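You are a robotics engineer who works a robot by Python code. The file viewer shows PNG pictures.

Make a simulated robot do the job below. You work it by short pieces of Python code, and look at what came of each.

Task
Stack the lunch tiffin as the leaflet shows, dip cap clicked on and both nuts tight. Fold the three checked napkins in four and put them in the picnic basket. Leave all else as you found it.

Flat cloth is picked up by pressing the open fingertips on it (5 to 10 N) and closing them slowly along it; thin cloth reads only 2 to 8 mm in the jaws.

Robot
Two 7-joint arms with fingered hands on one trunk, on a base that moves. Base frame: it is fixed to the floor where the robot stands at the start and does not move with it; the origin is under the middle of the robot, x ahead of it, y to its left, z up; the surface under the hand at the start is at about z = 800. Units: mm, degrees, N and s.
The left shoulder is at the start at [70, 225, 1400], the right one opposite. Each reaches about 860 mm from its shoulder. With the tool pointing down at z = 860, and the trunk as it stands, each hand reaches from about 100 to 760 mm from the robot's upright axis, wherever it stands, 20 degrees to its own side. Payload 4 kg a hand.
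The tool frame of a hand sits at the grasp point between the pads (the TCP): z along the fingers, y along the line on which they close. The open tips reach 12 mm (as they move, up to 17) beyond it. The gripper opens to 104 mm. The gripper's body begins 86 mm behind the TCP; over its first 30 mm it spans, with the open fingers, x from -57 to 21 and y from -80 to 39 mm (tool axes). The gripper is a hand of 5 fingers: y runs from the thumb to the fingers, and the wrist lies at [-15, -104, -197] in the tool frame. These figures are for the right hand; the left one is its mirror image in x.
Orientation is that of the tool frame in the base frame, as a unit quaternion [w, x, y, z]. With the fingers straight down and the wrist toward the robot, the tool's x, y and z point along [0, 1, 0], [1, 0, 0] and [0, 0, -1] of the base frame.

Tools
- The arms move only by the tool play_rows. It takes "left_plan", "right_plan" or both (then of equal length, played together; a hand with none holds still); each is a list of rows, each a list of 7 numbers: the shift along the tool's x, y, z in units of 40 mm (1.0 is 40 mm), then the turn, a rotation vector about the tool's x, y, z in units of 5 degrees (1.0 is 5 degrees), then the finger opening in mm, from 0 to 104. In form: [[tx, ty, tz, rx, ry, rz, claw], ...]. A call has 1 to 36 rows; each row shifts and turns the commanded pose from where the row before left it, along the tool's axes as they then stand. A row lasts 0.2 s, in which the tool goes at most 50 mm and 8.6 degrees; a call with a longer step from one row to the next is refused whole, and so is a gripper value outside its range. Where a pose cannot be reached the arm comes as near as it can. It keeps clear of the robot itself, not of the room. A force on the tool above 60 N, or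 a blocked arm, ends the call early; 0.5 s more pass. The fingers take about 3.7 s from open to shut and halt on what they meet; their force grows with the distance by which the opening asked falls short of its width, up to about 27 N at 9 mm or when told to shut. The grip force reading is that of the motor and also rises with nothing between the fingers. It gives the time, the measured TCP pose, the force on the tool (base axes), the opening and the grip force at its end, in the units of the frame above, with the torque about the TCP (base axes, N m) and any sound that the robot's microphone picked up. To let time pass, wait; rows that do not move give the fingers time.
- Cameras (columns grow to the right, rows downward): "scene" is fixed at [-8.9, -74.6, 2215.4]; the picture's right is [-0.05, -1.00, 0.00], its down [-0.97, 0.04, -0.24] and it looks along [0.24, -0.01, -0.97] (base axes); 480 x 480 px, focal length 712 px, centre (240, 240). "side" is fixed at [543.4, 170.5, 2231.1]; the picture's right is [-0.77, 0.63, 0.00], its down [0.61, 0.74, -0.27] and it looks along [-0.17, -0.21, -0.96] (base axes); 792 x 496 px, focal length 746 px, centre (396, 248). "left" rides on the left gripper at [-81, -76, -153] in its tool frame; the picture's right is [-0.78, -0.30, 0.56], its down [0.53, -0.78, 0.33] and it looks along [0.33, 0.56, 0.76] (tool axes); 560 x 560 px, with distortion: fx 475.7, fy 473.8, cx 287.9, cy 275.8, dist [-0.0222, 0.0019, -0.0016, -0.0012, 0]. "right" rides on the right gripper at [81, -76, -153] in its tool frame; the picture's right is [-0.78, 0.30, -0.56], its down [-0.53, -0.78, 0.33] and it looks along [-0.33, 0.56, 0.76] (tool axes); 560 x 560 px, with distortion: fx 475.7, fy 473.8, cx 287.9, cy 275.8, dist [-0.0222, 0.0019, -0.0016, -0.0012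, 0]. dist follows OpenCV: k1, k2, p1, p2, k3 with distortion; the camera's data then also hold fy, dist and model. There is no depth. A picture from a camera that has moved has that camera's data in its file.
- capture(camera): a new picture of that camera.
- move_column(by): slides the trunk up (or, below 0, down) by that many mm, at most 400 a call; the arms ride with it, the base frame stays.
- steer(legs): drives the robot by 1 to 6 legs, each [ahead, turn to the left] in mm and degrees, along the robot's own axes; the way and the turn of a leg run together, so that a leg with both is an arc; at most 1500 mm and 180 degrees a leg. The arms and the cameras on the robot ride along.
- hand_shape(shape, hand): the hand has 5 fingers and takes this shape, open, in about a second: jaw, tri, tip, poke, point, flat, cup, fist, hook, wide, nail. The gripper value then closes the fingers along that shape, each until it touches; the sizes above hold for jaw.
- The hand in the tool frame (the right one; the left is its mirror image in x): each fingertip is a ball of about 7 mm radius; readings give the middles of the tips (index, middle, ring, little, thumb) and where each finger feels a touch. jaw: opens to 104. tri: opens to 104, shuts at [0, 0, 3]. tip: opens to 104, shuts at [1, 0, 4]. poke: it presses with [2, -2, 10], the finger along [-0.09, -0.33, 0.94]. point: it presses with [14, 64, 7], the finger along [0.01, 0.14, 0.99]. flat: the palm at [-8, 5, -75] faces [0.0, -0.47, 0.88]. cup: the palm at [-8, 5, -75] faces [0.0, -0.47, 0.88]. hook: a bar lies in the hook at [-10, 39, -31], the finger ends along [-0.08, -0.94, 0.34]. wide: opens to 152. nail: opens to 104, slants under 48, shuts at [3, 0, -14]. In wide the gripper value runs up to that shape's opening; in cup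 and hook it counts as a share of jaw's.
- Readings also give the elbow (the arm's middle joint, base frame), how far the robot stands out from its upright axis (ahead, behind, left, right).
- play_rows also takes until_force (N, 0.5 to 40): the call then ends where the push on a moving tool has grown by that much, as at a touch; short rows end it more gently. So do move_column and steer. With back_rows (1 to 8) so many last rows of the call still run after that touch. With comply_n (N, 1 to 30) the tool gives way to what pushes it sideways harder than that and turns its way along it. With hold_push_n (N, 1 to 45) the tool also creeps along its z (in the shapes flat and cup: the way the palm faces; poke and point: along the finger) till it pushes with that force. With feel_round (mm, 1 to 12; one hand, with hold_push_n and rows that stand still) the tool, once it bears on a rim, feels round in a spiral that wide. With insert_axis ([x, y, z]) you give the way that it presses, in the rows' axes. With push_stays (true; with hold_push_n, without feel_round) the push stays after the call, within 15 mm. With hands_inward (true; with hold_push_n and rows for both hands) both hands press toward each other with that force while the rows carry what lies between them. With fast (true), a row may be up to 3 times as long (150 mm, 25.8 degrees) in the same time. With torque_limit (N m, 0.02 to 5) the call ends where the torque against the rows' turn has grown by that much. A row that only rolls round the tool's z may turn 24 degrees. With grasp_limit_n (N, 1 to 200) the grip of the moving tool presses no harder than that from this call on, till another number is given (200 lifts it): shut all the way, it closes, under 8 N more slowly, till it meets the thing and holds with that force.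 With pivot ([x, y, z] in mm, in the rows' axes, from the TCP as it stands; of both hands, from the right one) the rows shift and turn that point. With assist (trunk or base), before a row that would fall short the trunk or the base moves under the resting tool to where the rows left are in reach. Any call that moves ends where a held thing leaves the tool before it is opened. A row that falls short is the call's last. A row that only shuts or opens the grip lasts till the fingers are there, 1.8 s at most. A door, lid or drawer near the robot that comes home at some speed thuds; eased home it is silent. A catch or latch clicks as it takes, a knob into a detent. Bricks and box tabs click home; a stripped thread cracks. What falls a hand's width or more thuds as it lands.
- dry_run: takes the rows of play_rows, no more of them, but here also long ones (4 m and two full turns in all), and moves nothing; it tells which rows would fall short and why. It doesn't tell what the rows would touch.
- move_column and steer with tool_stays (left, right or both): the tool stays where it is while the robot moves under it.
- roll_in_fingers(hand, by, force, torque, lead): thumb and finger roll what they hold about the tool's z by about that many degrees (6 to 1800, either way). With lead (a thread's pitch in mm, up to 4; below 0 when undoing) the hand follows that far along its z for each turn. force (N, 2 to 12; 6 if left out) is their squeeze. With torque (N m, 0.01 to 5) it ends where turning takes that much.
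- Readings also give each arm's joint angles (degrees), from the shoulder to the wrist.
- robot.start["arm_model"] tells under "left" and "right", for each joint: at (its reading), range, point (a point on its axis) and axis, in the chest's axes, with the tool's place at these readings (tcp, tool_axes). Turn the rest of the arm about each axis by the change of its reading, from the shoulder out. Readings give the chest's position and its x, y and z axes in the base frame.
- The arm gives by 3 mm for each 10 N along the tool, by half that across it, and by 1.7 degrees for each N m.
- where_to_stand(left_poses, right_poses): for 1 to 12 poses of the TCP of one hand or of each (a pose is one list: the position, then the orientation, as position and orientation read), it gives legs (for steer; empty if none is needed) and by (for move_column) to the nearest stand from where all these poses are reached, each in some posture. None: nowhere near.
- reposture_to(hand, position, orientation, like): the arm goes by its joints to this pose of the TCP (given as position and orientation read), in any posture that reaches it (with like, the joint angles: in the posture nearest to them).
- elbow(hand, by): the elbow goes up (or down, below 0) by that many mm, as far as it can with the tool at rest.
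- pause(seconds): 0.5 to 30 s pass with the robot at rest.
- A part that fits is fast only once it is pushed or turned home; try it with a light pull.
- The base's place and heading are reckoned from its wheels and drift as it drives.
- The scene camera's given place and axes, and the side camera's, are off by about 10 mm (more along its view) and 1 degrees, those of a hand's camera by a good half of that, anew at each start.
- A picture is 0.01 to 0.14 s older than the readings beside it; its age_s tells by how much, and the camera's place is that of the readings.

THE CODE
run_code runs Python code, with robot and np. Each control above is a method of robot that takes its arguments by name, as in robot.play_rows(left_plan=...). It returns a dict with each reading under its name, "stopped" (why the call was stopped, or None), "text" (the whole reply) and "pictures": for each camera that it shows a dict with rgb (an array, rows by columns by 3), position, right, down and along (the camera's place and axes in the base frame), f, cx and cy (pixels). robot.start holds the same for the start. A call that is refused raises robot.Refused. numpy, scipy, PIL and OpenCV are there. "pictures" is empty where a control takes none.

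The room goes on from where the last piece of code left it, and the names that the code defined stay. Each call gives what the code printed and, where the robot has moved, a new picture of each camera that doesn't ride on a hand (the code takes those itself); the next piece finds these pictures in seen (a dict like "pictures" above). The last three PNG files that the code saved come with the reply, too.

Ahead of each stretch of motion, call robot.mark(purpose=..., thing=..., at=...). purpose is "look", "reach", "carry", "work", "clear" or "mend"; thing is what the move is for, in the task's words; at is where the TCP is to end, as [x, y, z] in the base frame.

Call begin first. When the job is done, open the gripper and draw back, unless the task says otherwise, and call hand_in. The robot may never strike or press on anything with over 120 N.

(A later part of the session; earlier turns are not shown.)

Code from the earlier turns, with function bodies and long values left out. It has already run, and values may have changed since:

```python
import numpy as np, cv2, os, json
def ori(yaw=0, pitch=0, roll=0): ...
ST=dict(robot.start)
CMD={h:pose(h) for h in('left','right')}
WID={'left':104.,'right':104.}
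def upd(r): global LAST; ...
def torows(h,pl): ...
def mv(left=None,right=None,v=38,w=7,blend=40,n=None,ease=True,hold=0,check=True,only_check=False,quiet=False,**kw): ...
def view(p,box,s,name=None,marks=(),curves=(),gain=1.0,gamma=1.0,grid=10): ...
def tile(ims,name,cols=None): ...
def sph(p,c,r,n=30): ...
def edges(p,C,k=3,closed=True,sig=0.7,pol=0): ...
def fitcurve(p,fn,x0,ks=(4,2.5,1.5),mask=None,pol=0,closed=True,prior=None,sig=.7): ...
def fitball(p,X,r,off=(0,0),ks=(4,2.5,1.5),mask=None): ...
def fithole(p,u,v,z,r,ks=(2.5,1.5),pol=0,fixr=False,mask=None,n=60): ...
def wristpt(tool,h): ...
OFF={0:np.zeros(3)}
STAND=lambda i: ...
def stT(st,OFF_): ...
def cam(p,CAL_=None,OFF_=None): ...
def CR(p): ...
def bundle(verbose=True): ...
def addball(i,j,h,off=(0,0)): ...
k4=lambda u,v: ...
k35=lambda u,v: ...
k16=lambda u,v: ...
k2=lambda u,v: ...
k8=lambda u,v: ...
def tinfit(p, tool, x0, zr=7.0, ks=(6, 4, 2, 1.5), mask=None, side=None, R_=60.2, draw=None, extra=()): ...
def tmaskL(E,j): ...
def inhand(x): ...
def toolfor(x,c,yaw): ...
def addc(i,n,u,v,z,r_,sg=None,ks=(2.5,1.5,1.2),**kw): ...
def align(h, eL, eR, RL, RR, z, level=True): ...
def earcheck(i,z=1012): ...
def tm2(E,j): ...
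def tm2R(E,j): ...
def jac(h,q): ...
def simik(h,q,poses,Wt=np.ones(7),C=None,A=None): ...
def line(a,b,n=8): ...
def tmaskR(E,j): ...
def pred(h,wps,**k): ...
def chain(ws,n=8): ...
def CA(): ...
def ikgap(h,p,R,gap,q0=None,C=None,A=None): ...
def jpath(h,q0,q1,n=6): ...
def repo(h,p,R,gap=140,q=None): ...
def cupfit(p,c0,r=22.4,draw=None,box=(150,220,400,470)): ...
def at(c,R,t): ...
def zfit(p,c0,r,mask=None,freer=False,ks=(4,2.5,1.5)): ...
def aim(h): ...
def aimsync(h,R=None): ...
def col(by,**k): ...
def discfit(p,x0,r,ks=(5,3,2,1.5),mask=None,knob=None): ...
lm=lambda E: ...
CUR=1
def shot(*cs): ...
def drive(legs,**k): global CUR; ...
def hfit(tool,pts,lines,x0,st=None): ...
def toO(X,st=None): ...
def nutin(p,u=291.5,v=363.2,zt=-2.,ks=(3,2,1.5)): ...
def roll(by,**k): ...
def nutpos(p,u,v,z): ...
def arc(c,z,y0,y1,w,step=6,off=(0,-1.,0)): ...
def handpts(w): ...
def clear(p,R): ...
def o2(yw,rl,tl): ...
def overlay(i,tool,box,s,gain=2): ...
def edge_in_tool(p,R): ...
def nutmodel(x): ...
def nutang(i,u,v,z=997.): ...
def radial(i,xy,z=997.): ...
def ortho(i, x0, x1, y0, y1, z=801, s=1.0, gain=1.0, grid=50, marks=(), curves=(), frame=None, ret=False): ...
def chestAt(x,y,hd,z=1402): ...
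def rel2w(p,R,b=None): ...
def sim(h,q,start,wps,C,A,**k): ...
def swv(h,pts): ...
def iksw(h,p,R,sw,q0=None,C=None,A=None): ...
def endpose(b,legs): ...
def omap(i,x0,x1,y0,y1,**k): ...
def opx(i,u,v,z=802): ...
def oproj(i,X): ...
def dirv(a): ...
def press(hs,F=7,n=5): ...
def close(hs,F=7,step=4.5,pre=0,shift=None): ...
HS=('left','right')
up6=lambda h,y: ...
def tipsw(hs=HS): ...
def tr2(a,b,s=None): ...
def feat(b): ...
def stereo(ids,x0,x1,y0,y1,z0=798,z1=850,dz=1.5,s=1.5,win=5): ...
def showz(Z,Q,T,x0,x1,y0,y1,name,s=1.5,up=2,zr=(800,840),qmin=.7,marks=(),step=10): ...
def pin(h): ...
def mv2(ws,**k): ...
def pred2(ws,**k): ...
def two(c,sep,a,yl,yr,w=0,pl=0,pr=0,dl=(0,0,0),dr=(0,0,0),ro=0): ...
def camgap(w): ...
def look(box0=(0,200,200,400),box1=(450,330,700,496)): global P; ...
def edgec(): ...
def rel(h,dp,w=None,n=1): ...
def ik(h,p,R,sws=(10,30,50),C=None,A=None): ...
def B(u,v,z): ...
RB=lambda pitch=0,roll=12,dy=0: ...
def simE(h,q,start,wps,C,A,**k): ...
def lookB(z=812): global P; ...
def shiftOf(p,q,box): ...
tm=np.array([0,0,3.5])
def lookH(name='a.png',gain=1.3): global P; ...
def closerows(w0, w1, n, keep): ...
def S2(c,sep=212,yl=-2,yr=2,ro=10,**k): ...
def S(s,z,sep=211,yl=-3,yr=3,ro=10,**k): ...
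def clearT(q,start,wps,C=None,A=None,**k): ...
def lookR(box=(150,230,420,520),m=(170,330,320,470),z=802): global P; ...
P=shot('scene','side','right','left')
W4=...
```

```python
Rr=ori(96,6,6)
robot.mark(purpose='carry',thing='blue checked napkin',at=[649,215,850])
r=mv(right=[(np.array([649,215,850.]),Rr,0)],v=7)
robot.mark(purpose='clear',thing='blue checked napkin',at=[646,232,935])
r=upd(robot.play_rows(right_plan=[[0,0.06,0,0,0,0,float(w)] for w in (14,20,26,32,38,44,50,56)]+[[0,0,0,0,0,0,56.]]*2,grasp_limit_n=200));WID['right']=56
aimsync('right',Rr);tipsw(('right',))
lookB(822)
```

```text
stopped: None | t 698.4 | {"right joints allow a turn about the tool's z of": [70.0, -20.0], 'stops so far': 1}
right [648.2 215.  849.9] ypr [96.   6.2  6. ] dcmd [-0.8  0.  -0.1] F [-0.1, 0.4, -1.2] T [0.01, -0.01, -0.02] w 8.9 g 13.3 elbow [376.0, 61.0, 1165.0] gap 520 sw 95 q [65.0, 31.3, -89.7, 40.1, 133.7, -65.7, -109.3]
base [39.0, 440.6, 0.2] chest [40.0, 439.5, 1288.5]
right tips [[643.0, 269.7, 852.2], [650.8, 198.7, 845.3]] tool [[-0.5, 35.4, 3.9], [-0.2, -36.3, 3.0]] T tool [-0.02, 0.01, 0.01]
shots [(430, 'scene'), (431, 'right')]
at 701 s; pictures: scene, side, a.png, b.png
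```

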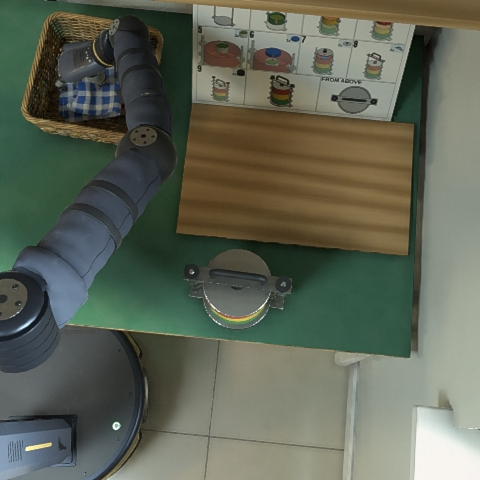

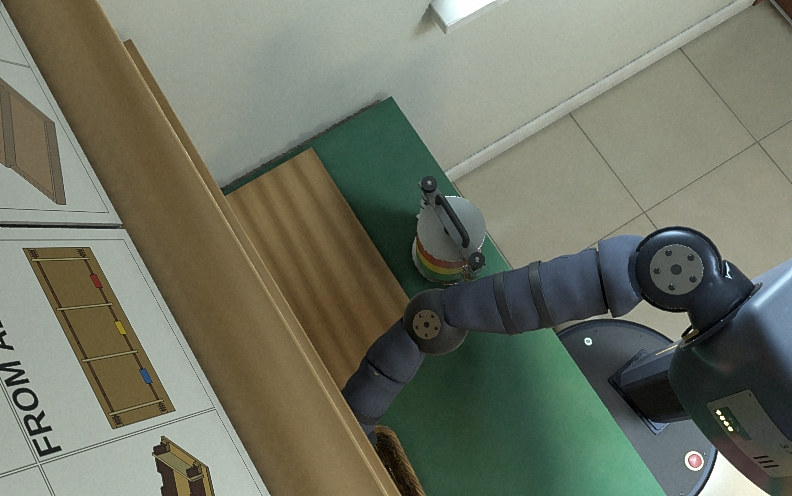

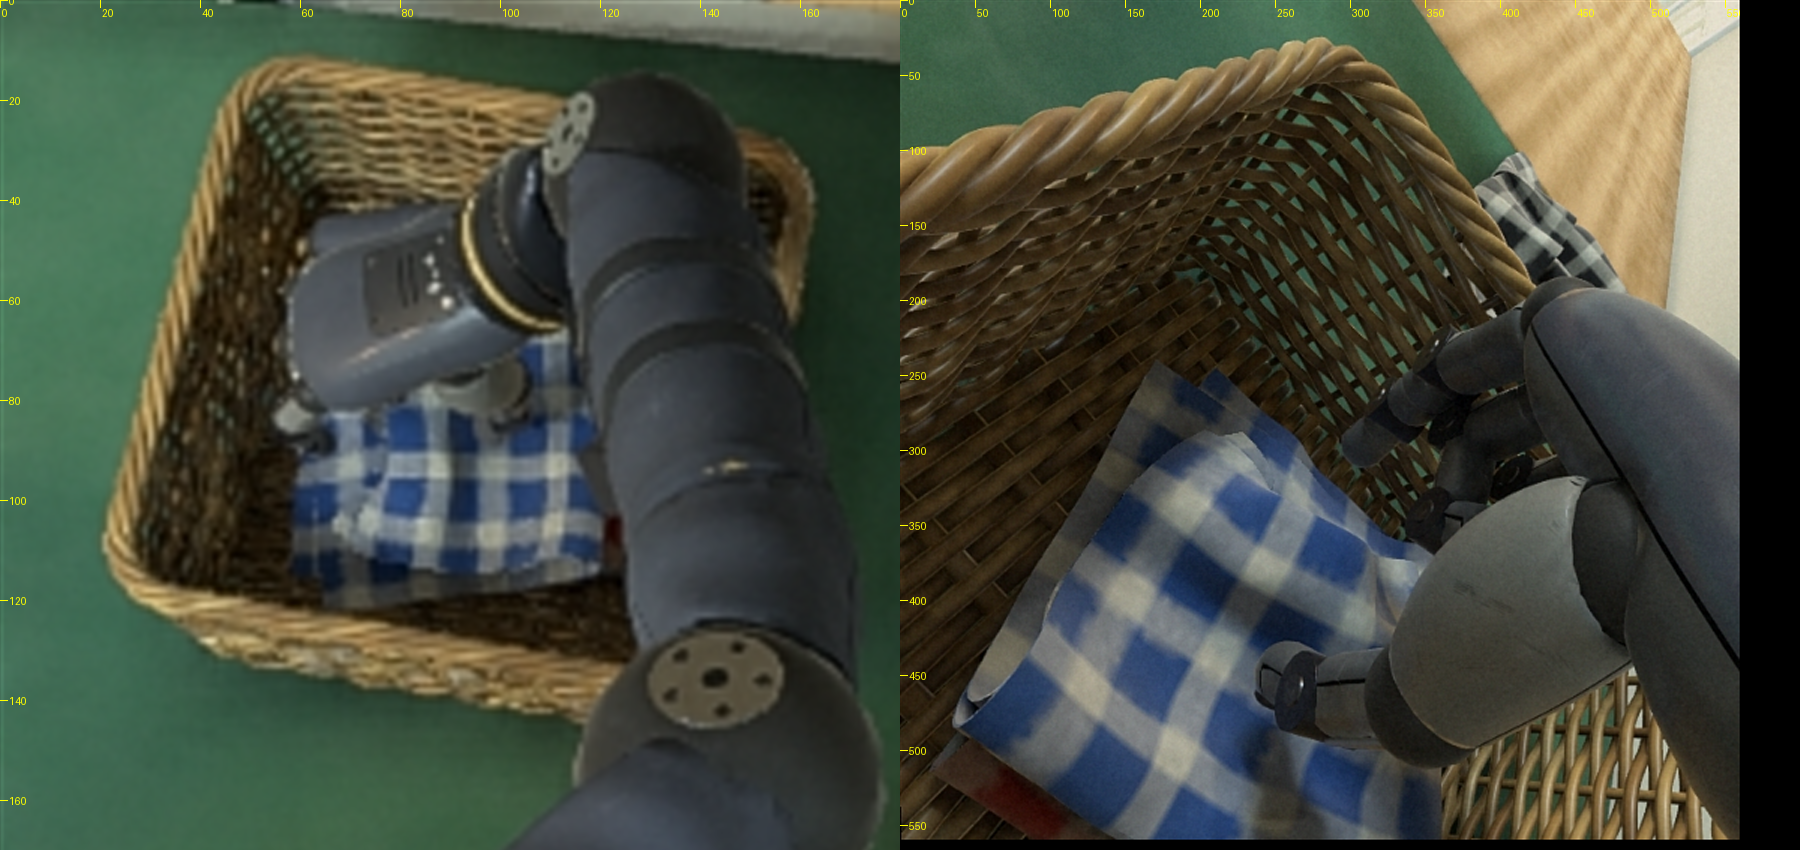

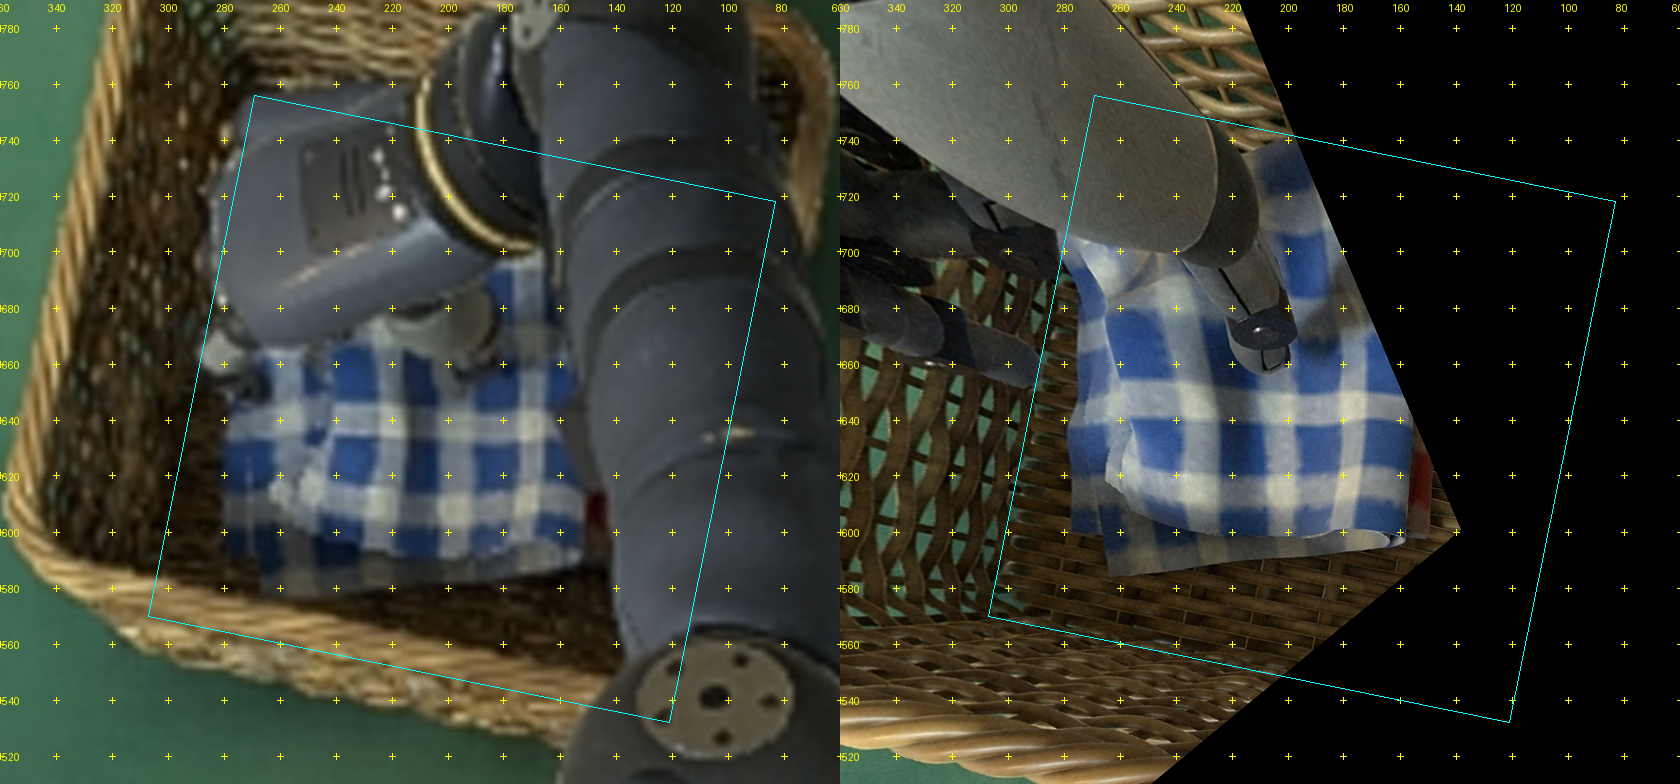

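```python
tile([view(P[1],(20,220,380,560),3,grid=20,gain=1.6),view(P[0],(50,55,130,130),13,grid=10,gain=1.3)],'a.png')
Z,Q,T=stereo([430,431],570,730,140,300,z0=800,z1=860)
showz(Z,Q,T,570,730,140,300,'b.png',up=3,zr=(805,850))
```

```text
at 701 s; pictures: b.png
```

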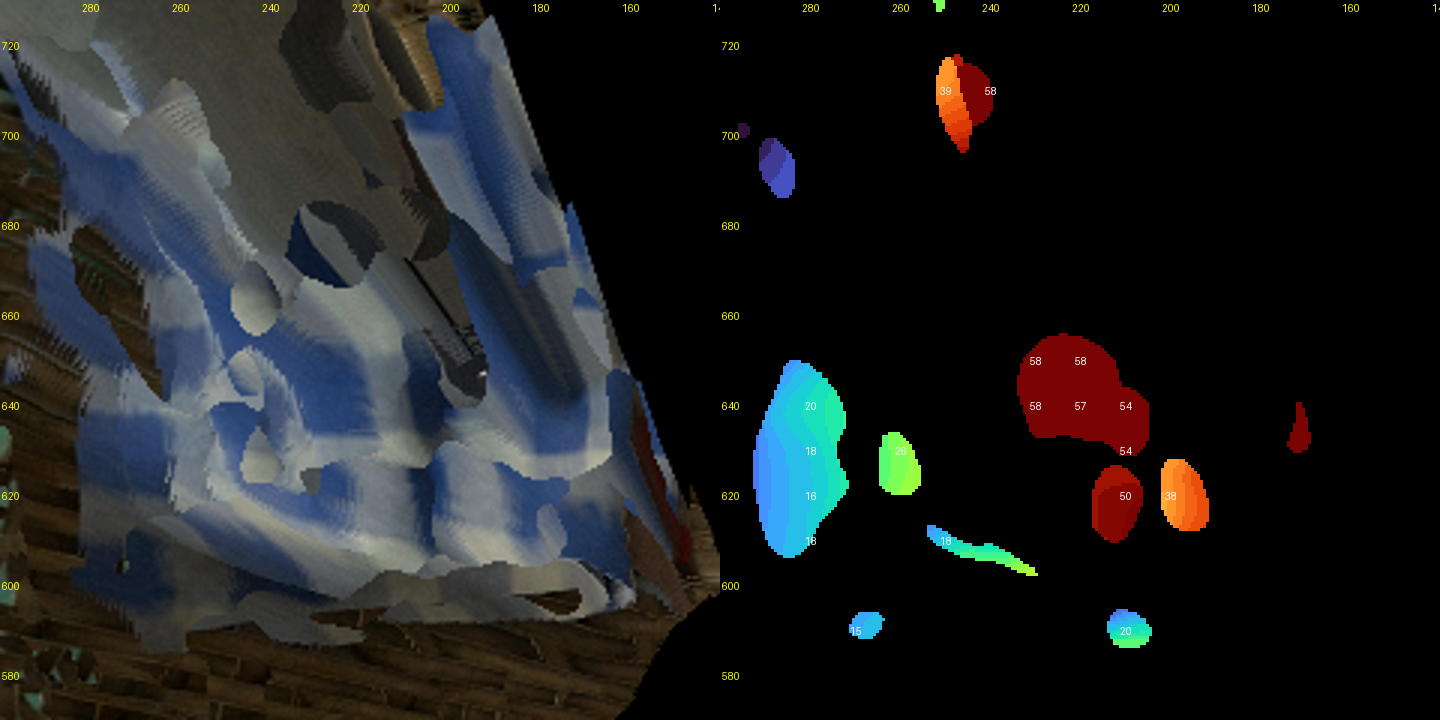

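View a.png

```text
The path a.png is not an absolute path, it should start with `/`. Maybe you meant /a.png?
```

```python
tile([view(P[1],(20,220,380,560),2.6,grid=20,gain=1.6),view(P[0],(50,55,130,130),11,grid=10,gain=1.3)],'d.png')
```

```text
at 701 s; pictures: d.png
```

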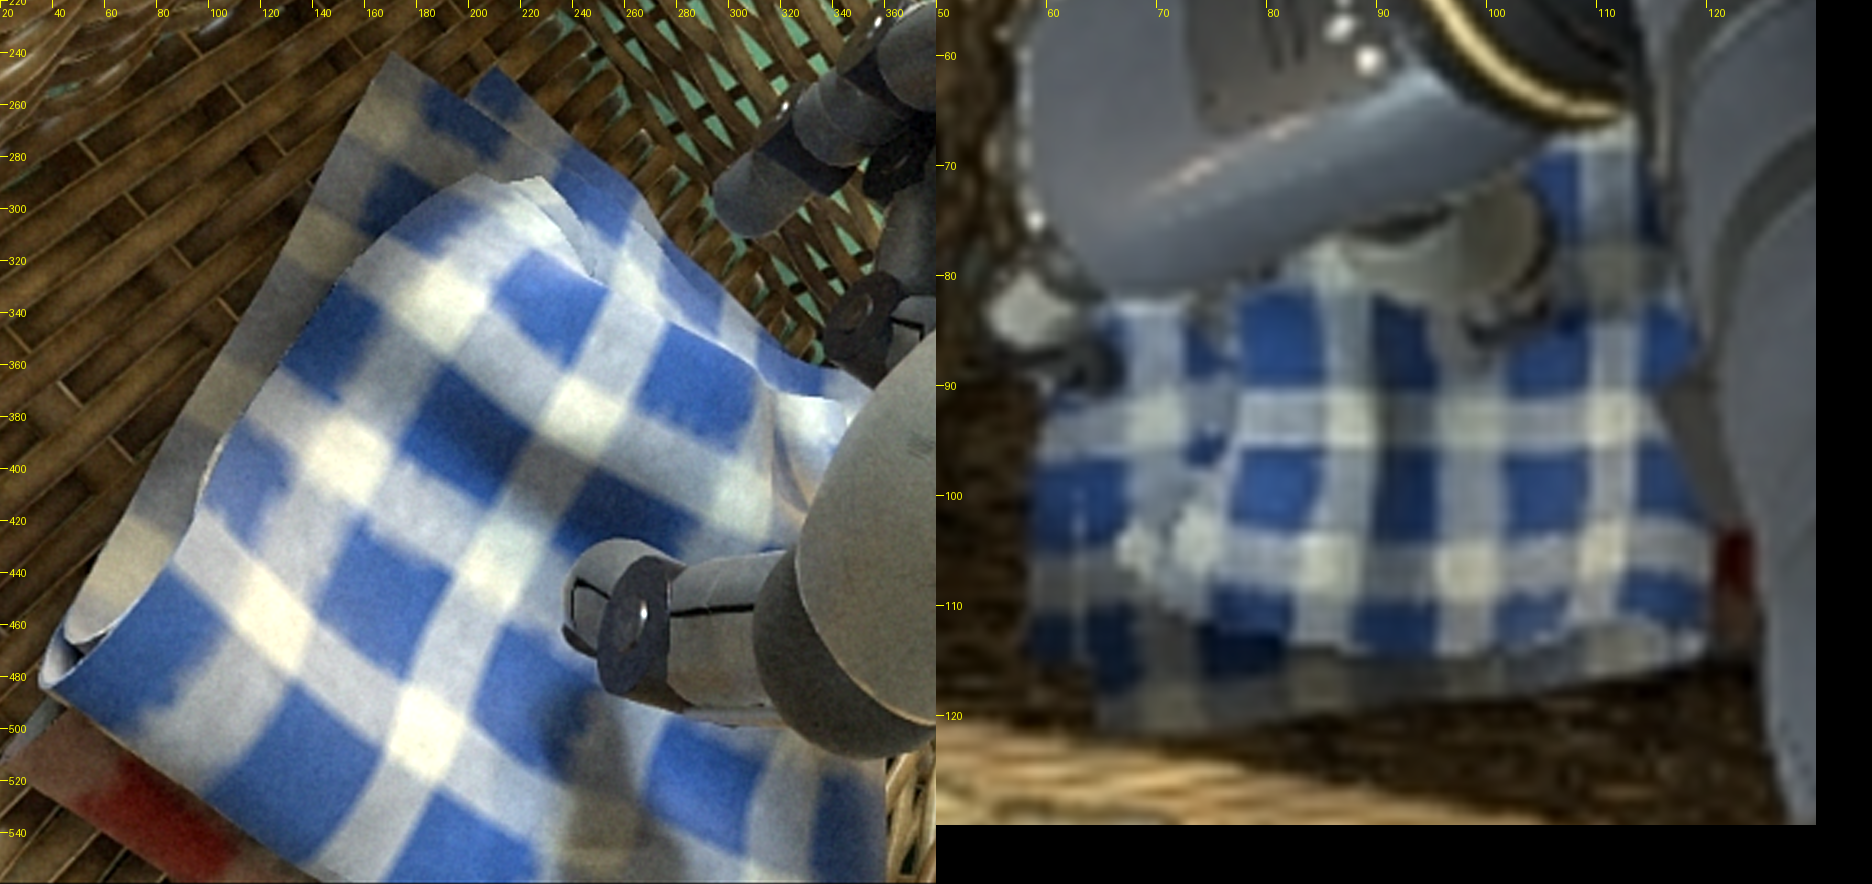

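```python
TH=np.array(ST['right_fingertips'])[4]
robot.mark(purpose='work',thing='blue checked napkin',at=at([654,208,829],Rr,TH).tolist())
r=mv(right=[(at([654,213,843],Rr,TH),Rr,56),(at([654,208,829],Rr,TH),Rr,56)],v=4,blend=4,hold=2)
tipsw(('right',))
def lookB2():
    global P
    P=shot('scene','right')
    tile([view(P[1],(20,180,400,560),2.3,grid=20,gain=1.6),view(P[0],(50,50,130,130),11,grid=10,gain=1.3)],'d.png')
lookB2()
```

```text
stopped: None | t 702.8 | {'left_mean force': [2.08, 0.06, 0.95], 'right_mean force': [-1.41, 0.15, -0.61], "right joints allow a turn about the tool's z of": [70.0, -20.0], 'stops so far': 1}
right [649.3 243.5 835.9] ypr [96.   6.2  6. ] dcmd [-0.1  0.   0.2] F [-1.4, 0.2, -0.6] T [-0.01, -0.21, -0.08] w 54.3 g 0.1 elbow [380.0, 78.0, 1155.0] gap 537 sw 93 q [63.5, 28.0, -88.5, 39.0, 132.1, -63.7, -108.3]
base [39.0, 440.6, 0.2] chest [40.0, 439.6, 1288.5]
right tips [[646.1, 279.0, 835.9], [653.9, 208.0, 829.0]] tool [[-0.5, 35.4, 3.9], [-0.2, -36.3, 3.0]] T tool [0.04, -0.21, 0.05]
shots [(432, 'scene'), (433, 'right')]
at 703 s; pictures: scene, side, d.png
```

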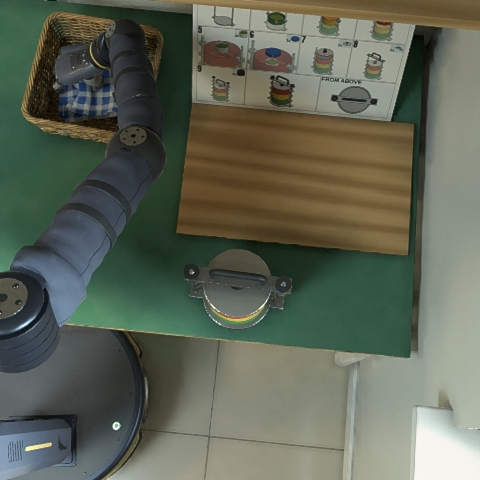

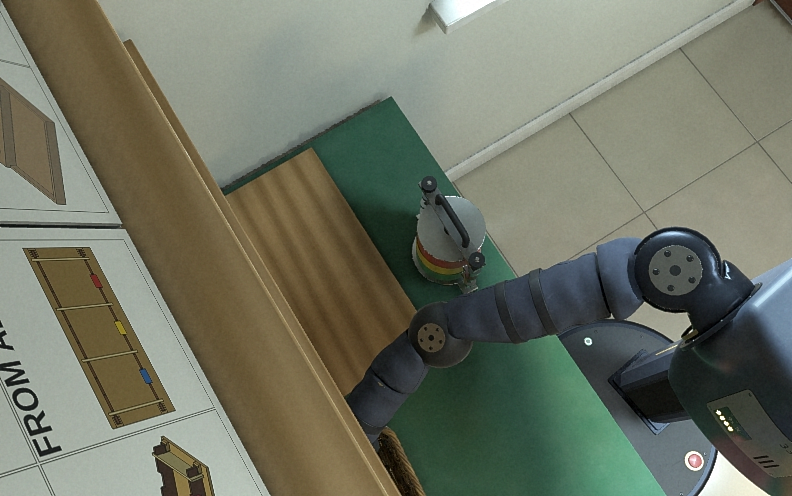

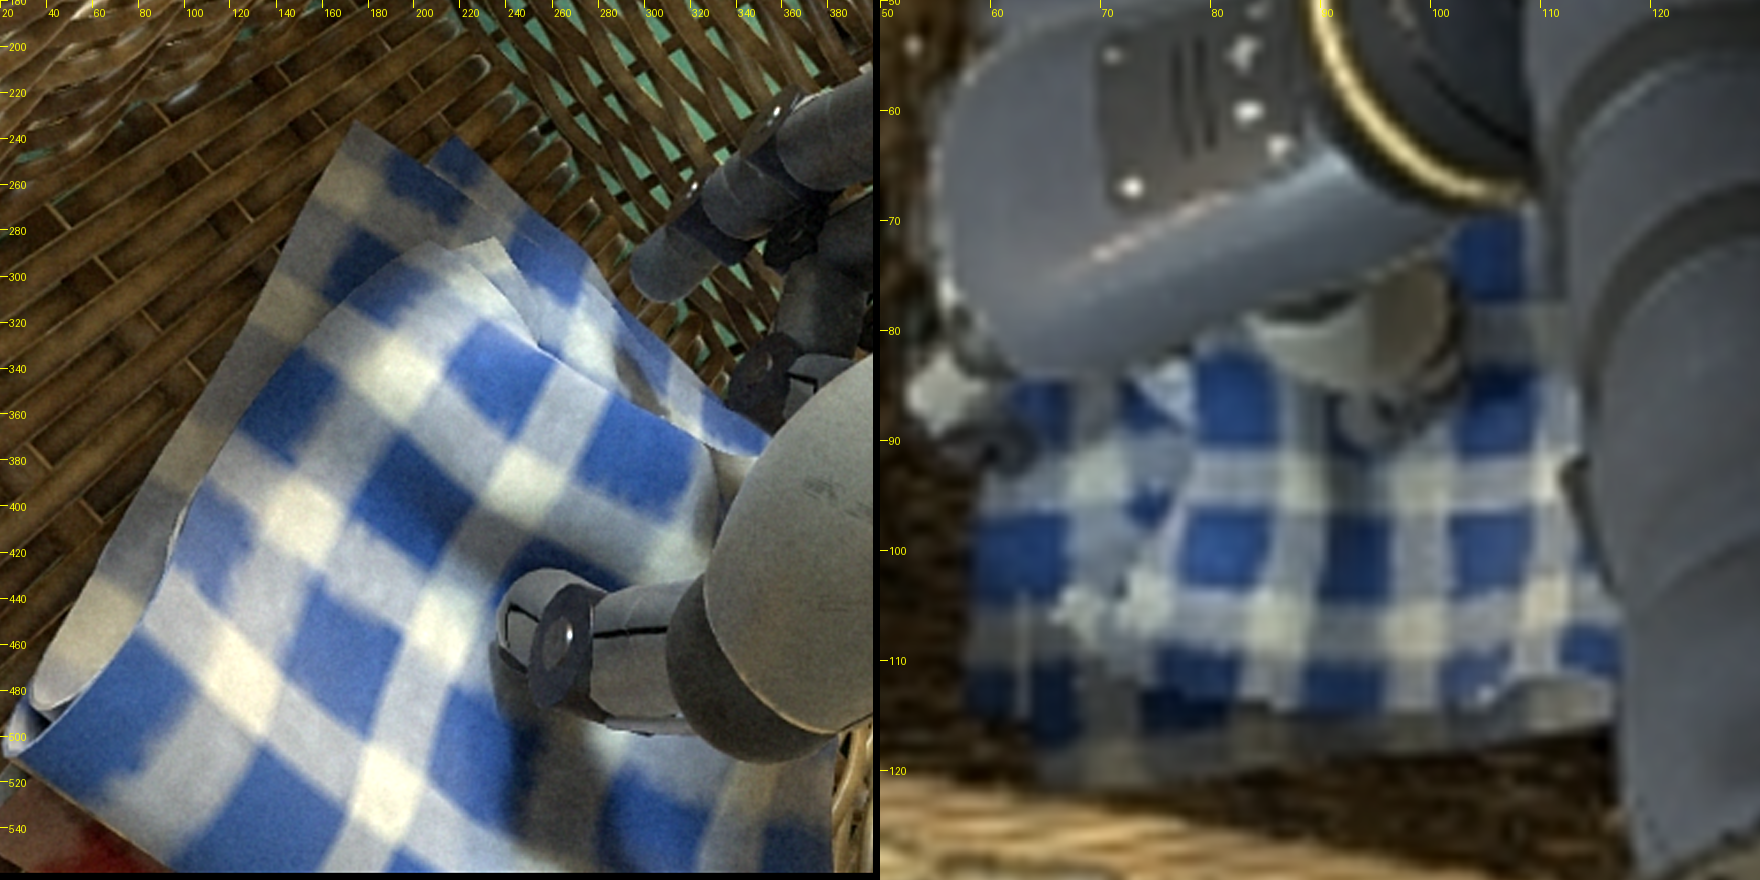

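```python
robot.mark(purpose='work',thing='blue checked napkin',at=at([655,193,826],Rr,TH).tolist())
r=mv(right=[(at([654,205,826],Rr,TH),Rr,56),(at([655,192,826],Rr,TH),Rr,56)],v=3,blend=2,hold=2)
tipsw(('right',));lookB2()
```

```text
stopped: None | t 704.9 | {'left_mean force': [2.09, 0.06, 0.95], 'right_mean force': [-0.11, 1.94, -2.25], "right joints allow a turn about the tool's z of": [70.0, -10.0], 'stops so far': 1}
right [649.9 227.2 832.7] ypr [96.   6.2  6. ] dcmd [-0.5 -0.3 -0. ] F [-0.2, 1.9, -2.2] T [-0.13, 0.02, -0.06] w 54.3 g 0.1 elbow [379.0, 79.0, 1152.0] gap 538 sw 93 q [62.9, 27.9, -87.4, 35.8, 132.2, -65.9, -110.7]
base [39.0, 440.6, 0.2] chest [40.1, 439.6, 1288.5]
right tips [[646.7, 262.7, 832.7], [654.5, 191.7, 825.8]] tool [[-0.5, 35.4, 3.9], [-0.2, -36.3, 3.0]] T tool [0.13, 0.03, 0.05]
shots [(434, 'scene'), (435, 'right')]
at 705 s; pictures: scene, side, d.png
```

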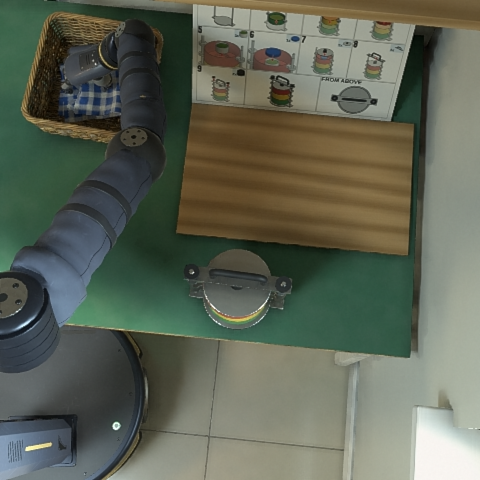

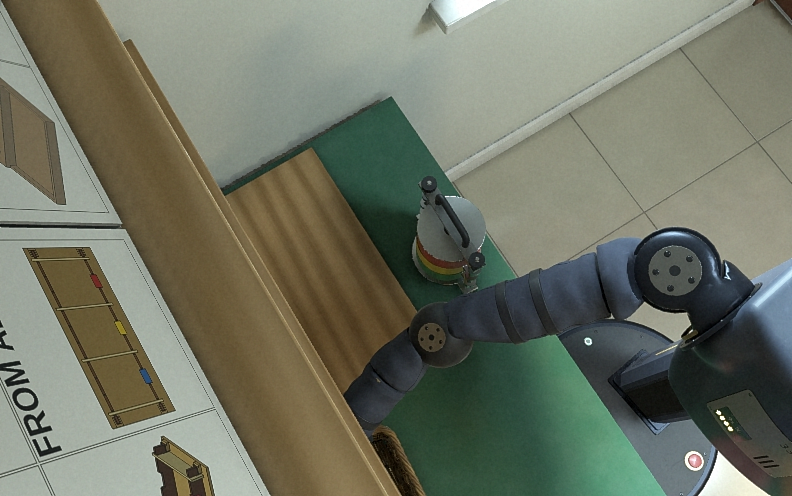

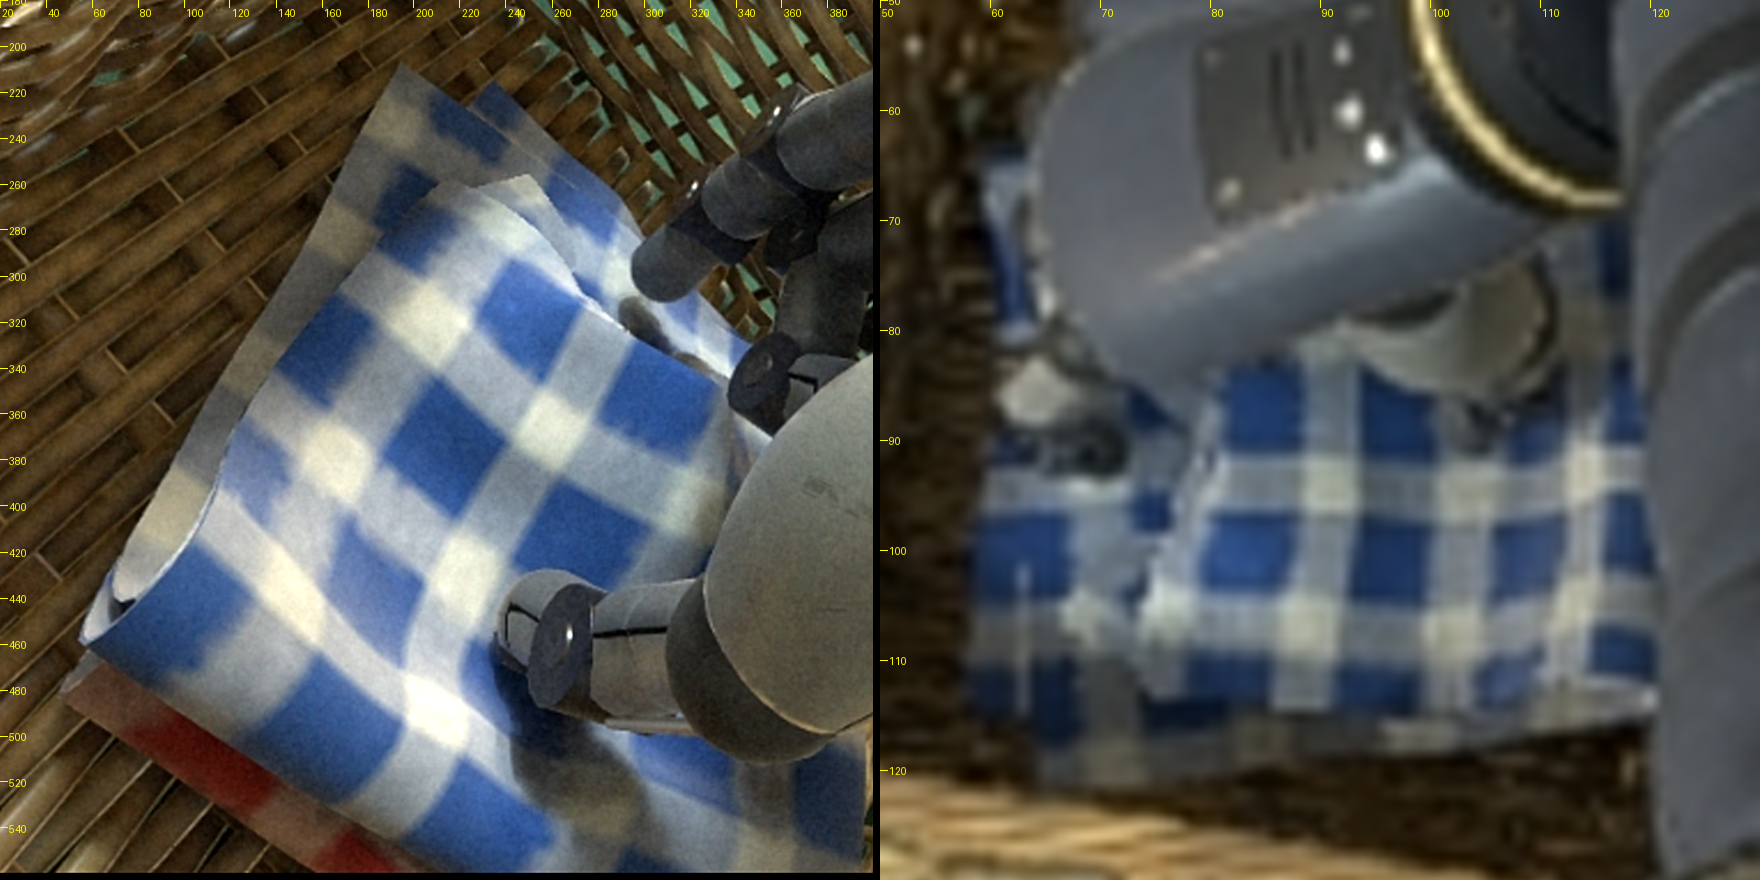

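```python
p0=CMD['right'][0]
robot.mark(purpose='clear',thing='blue checked napkin',at=[680,250,935])
r=mv(right=[(p0+[0,2,35],Rr,56),(np.array([680,250,935.]),ori(80,0,8),40)],v=16,blend=20,hold=2)
lookB(822)
tile([view(P[1],(0,200,360,560),2.4,grid=20,gain=1.6),view(P[0],(50,50,130,130),11,grid=10,gain=1.3)],'d.png')
```

```text
stopped: None | t 707.4 | {'left_mean force': [1.37, 0.19, 0.74], 'right_mean force': [0.68, 1.21, -0.84], "right joints allow a turn about the tool's z of": [20.0, -50.0], 'stops so far': 1}
right [679.8 249.8 934.5] ypr [80.1  0.2  7.9] dcmd [-0.2 -0.2 -0.5] F [0.6, 1.2, -0.8] T [-0.08, 0.12, 0.01] w 40.9 g 0.1 elbow [379.0, 31.0, 1230.0] gap 490 sw 99 q [78.2, 37.4, -98.7, 63.5, 122.9, -47.3, -73.6]
base [39.0, 440.6, 0.2] chest [40.0, 439.6, 1288.7]
shots [(436, 'scene'), (437, 'right')]
at 707 s; pictures: scene, side, a.png, b.png, d.png
```

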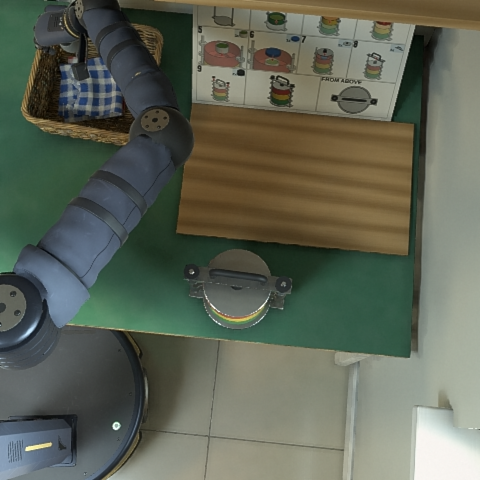

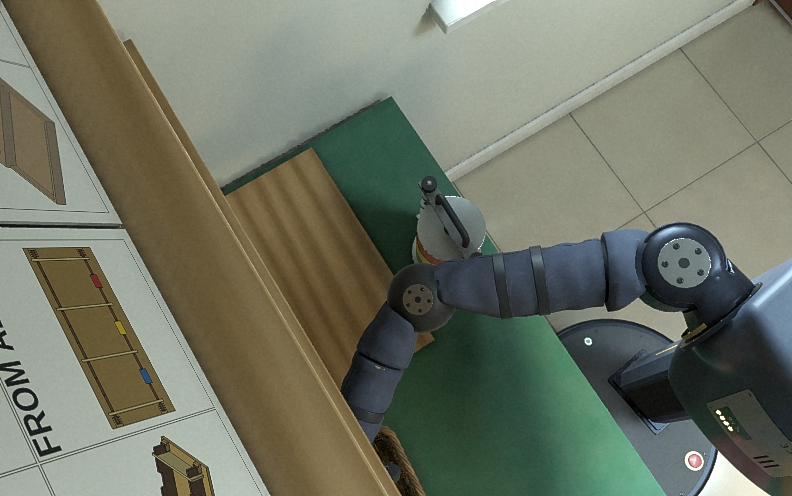

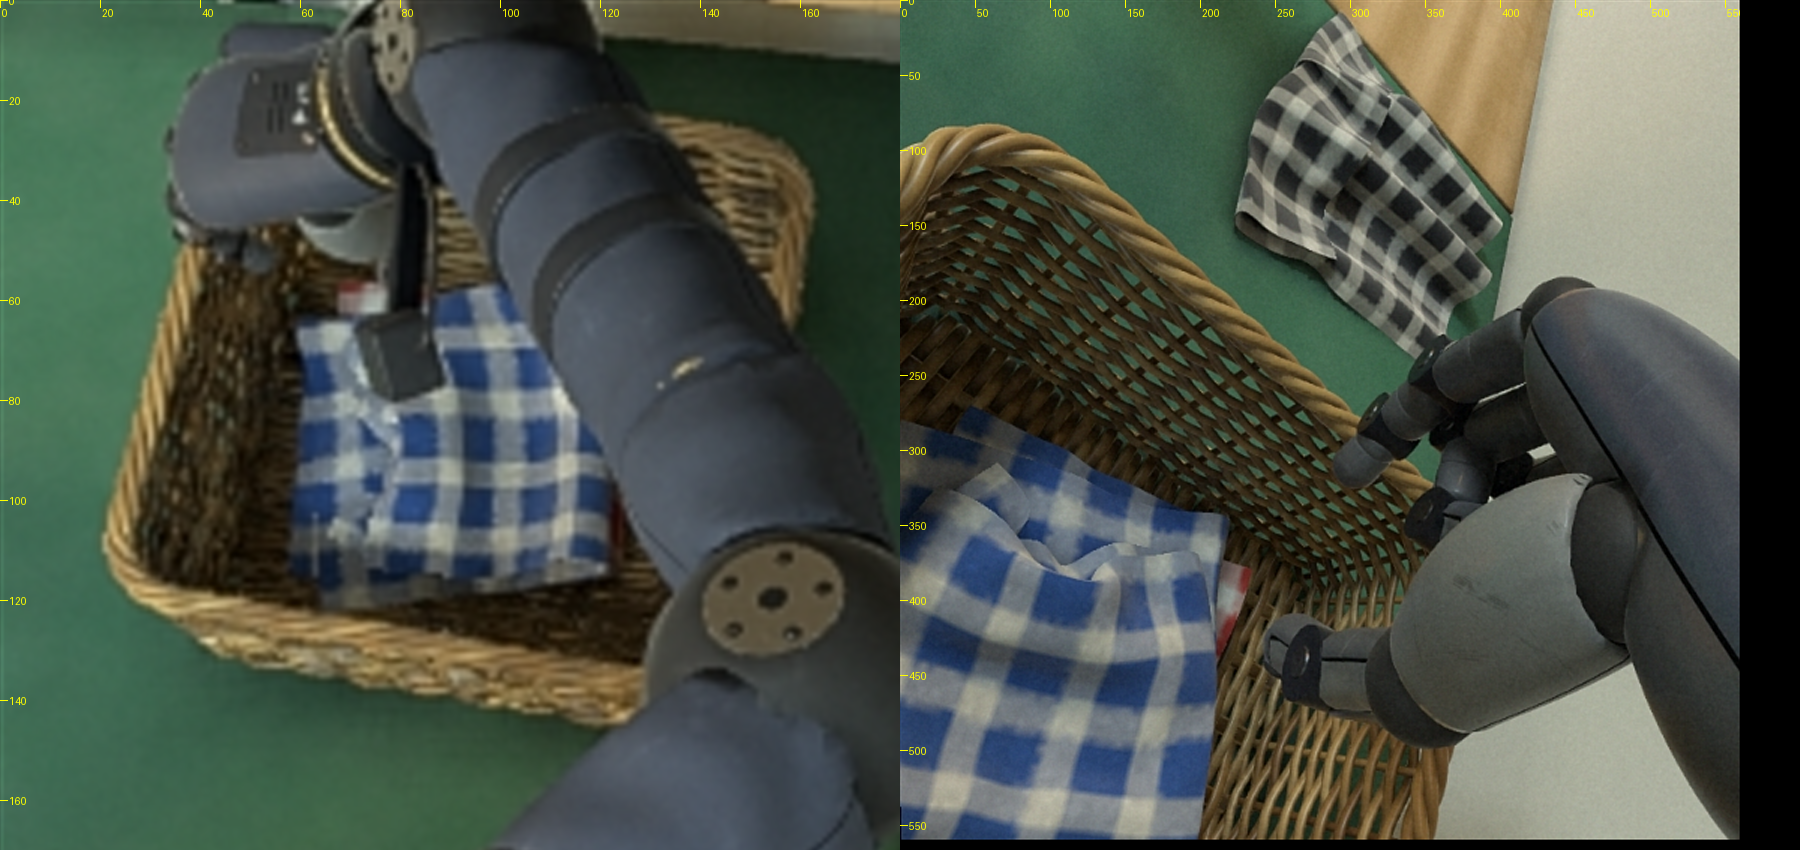

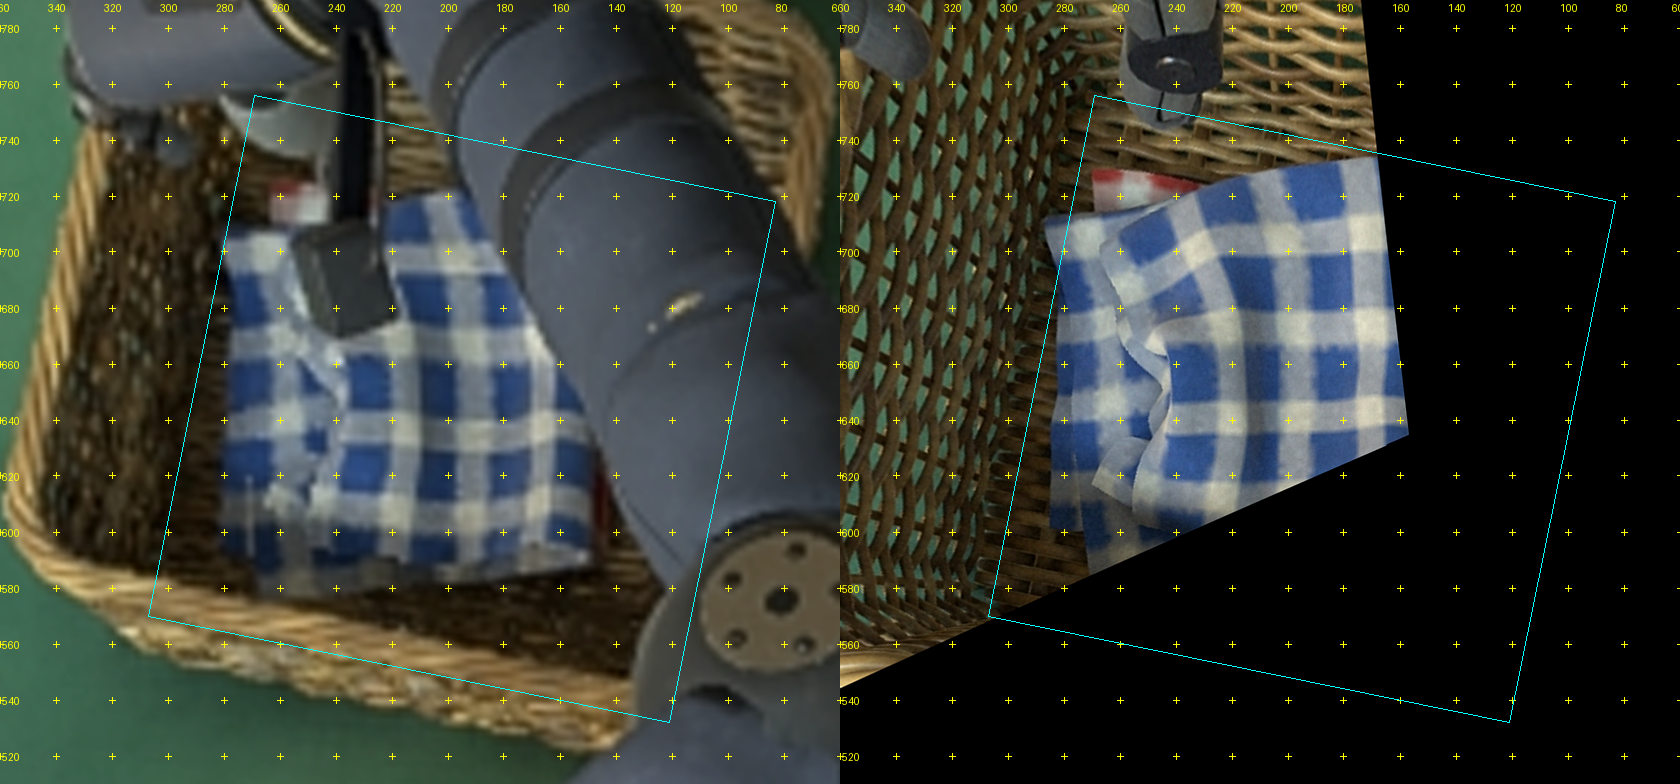

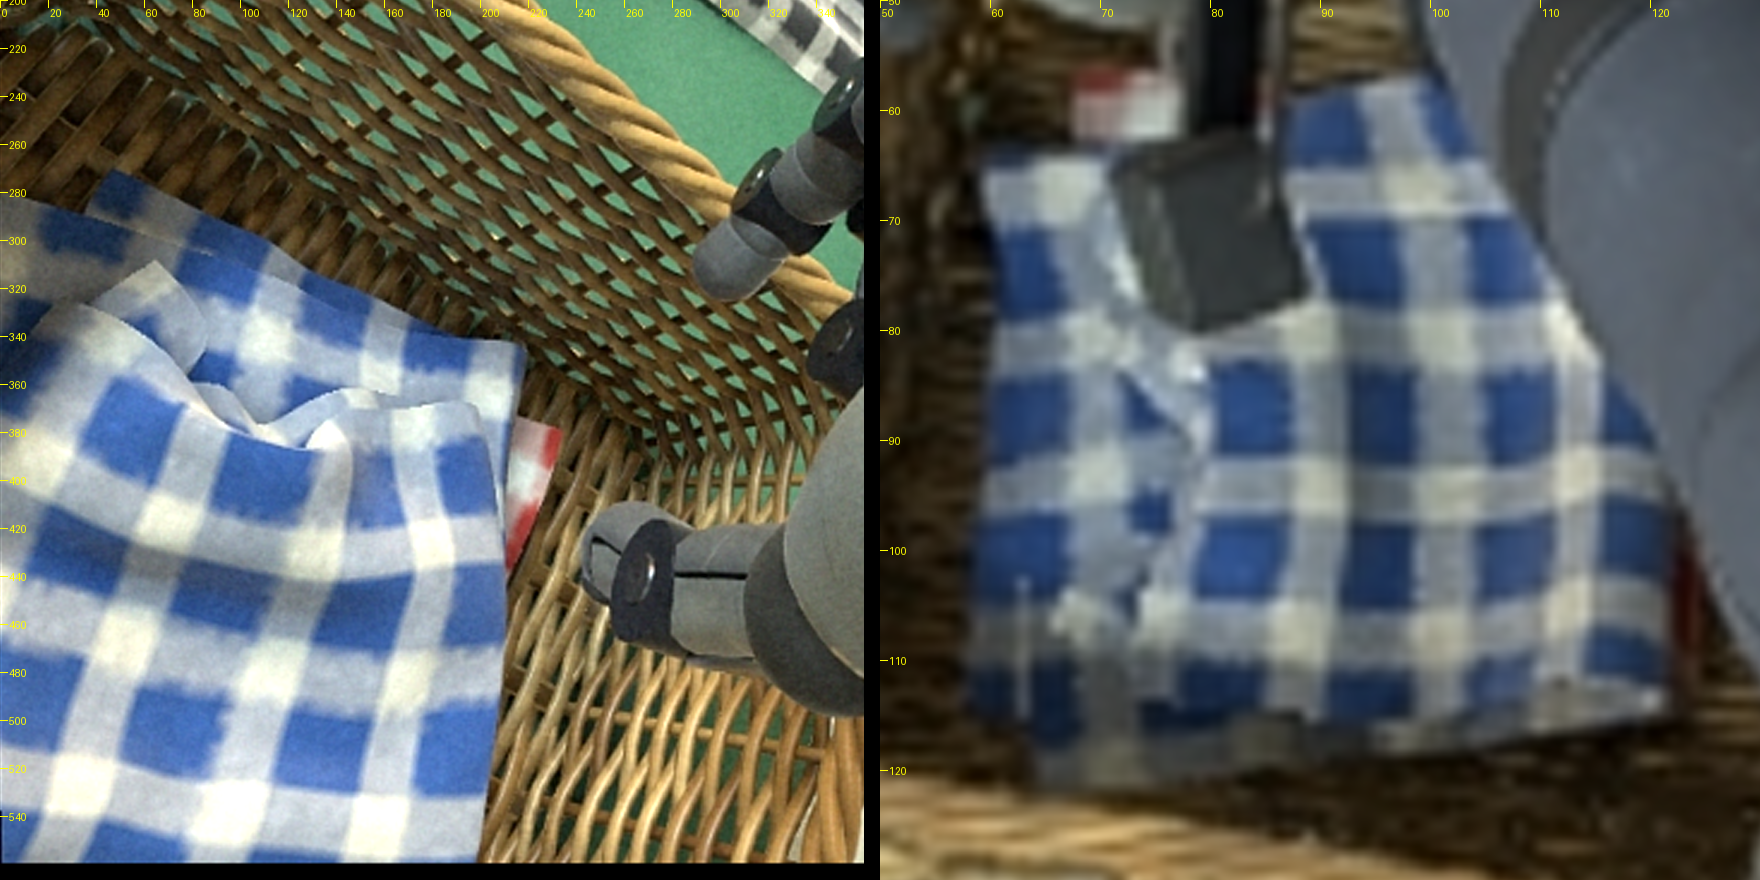

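```python
Rq=ori(93,0,6)
cq=np.array([648,225,831.])
pq=at(cq,Rq,tm)
robot.mark(purpose='mend',thing='blue checked napkin',at=pq.tolist())
r=mv(right=[(pq+[4,2,40],Rq,38),(pq,Rq,38)],v=14,blend=20,hold=2)
tipsw(('right',));lookB2()
```

```text
stopped: None | t 709.9 | {'left_mean force': [0.99, 0.39, 0.72], 'right_mean force': [-1.35, 1.2, -0.3], "right joints allow a turn about the tool's z of": [40.0, -30.0], 'stops so far': 1}
right [647.  224.8 834.2] ypr [93.2 -0.   5.8] dcmd [-0.6 -0.2 -0.3] F [-1.3, 1.2, -0.2] T [-0.15, -0.11, -0.01] w 39.1 g 0.0 elbow [376.0, 57.0, 1169.0] gap 516 sw 98 q [66.0, 32.2, -93.8, 47.5, 128.2, -56.6, -99.8]
base [39.0, 440.6, 0.2] chest [40.0, 439.5, 1287.9]
right tips [[646.2, 251.6, 830.6], [648.6, 197.9, 830.2]] tool [[-0.3, 26.8, 3.6], [0.3, -26.9, 4.0]] T tool [0.16, -0.1, -0.01]
shots [(438, 'scene'), (439, 'right')]
at 710 s; pictures: scene, side, d.png
```

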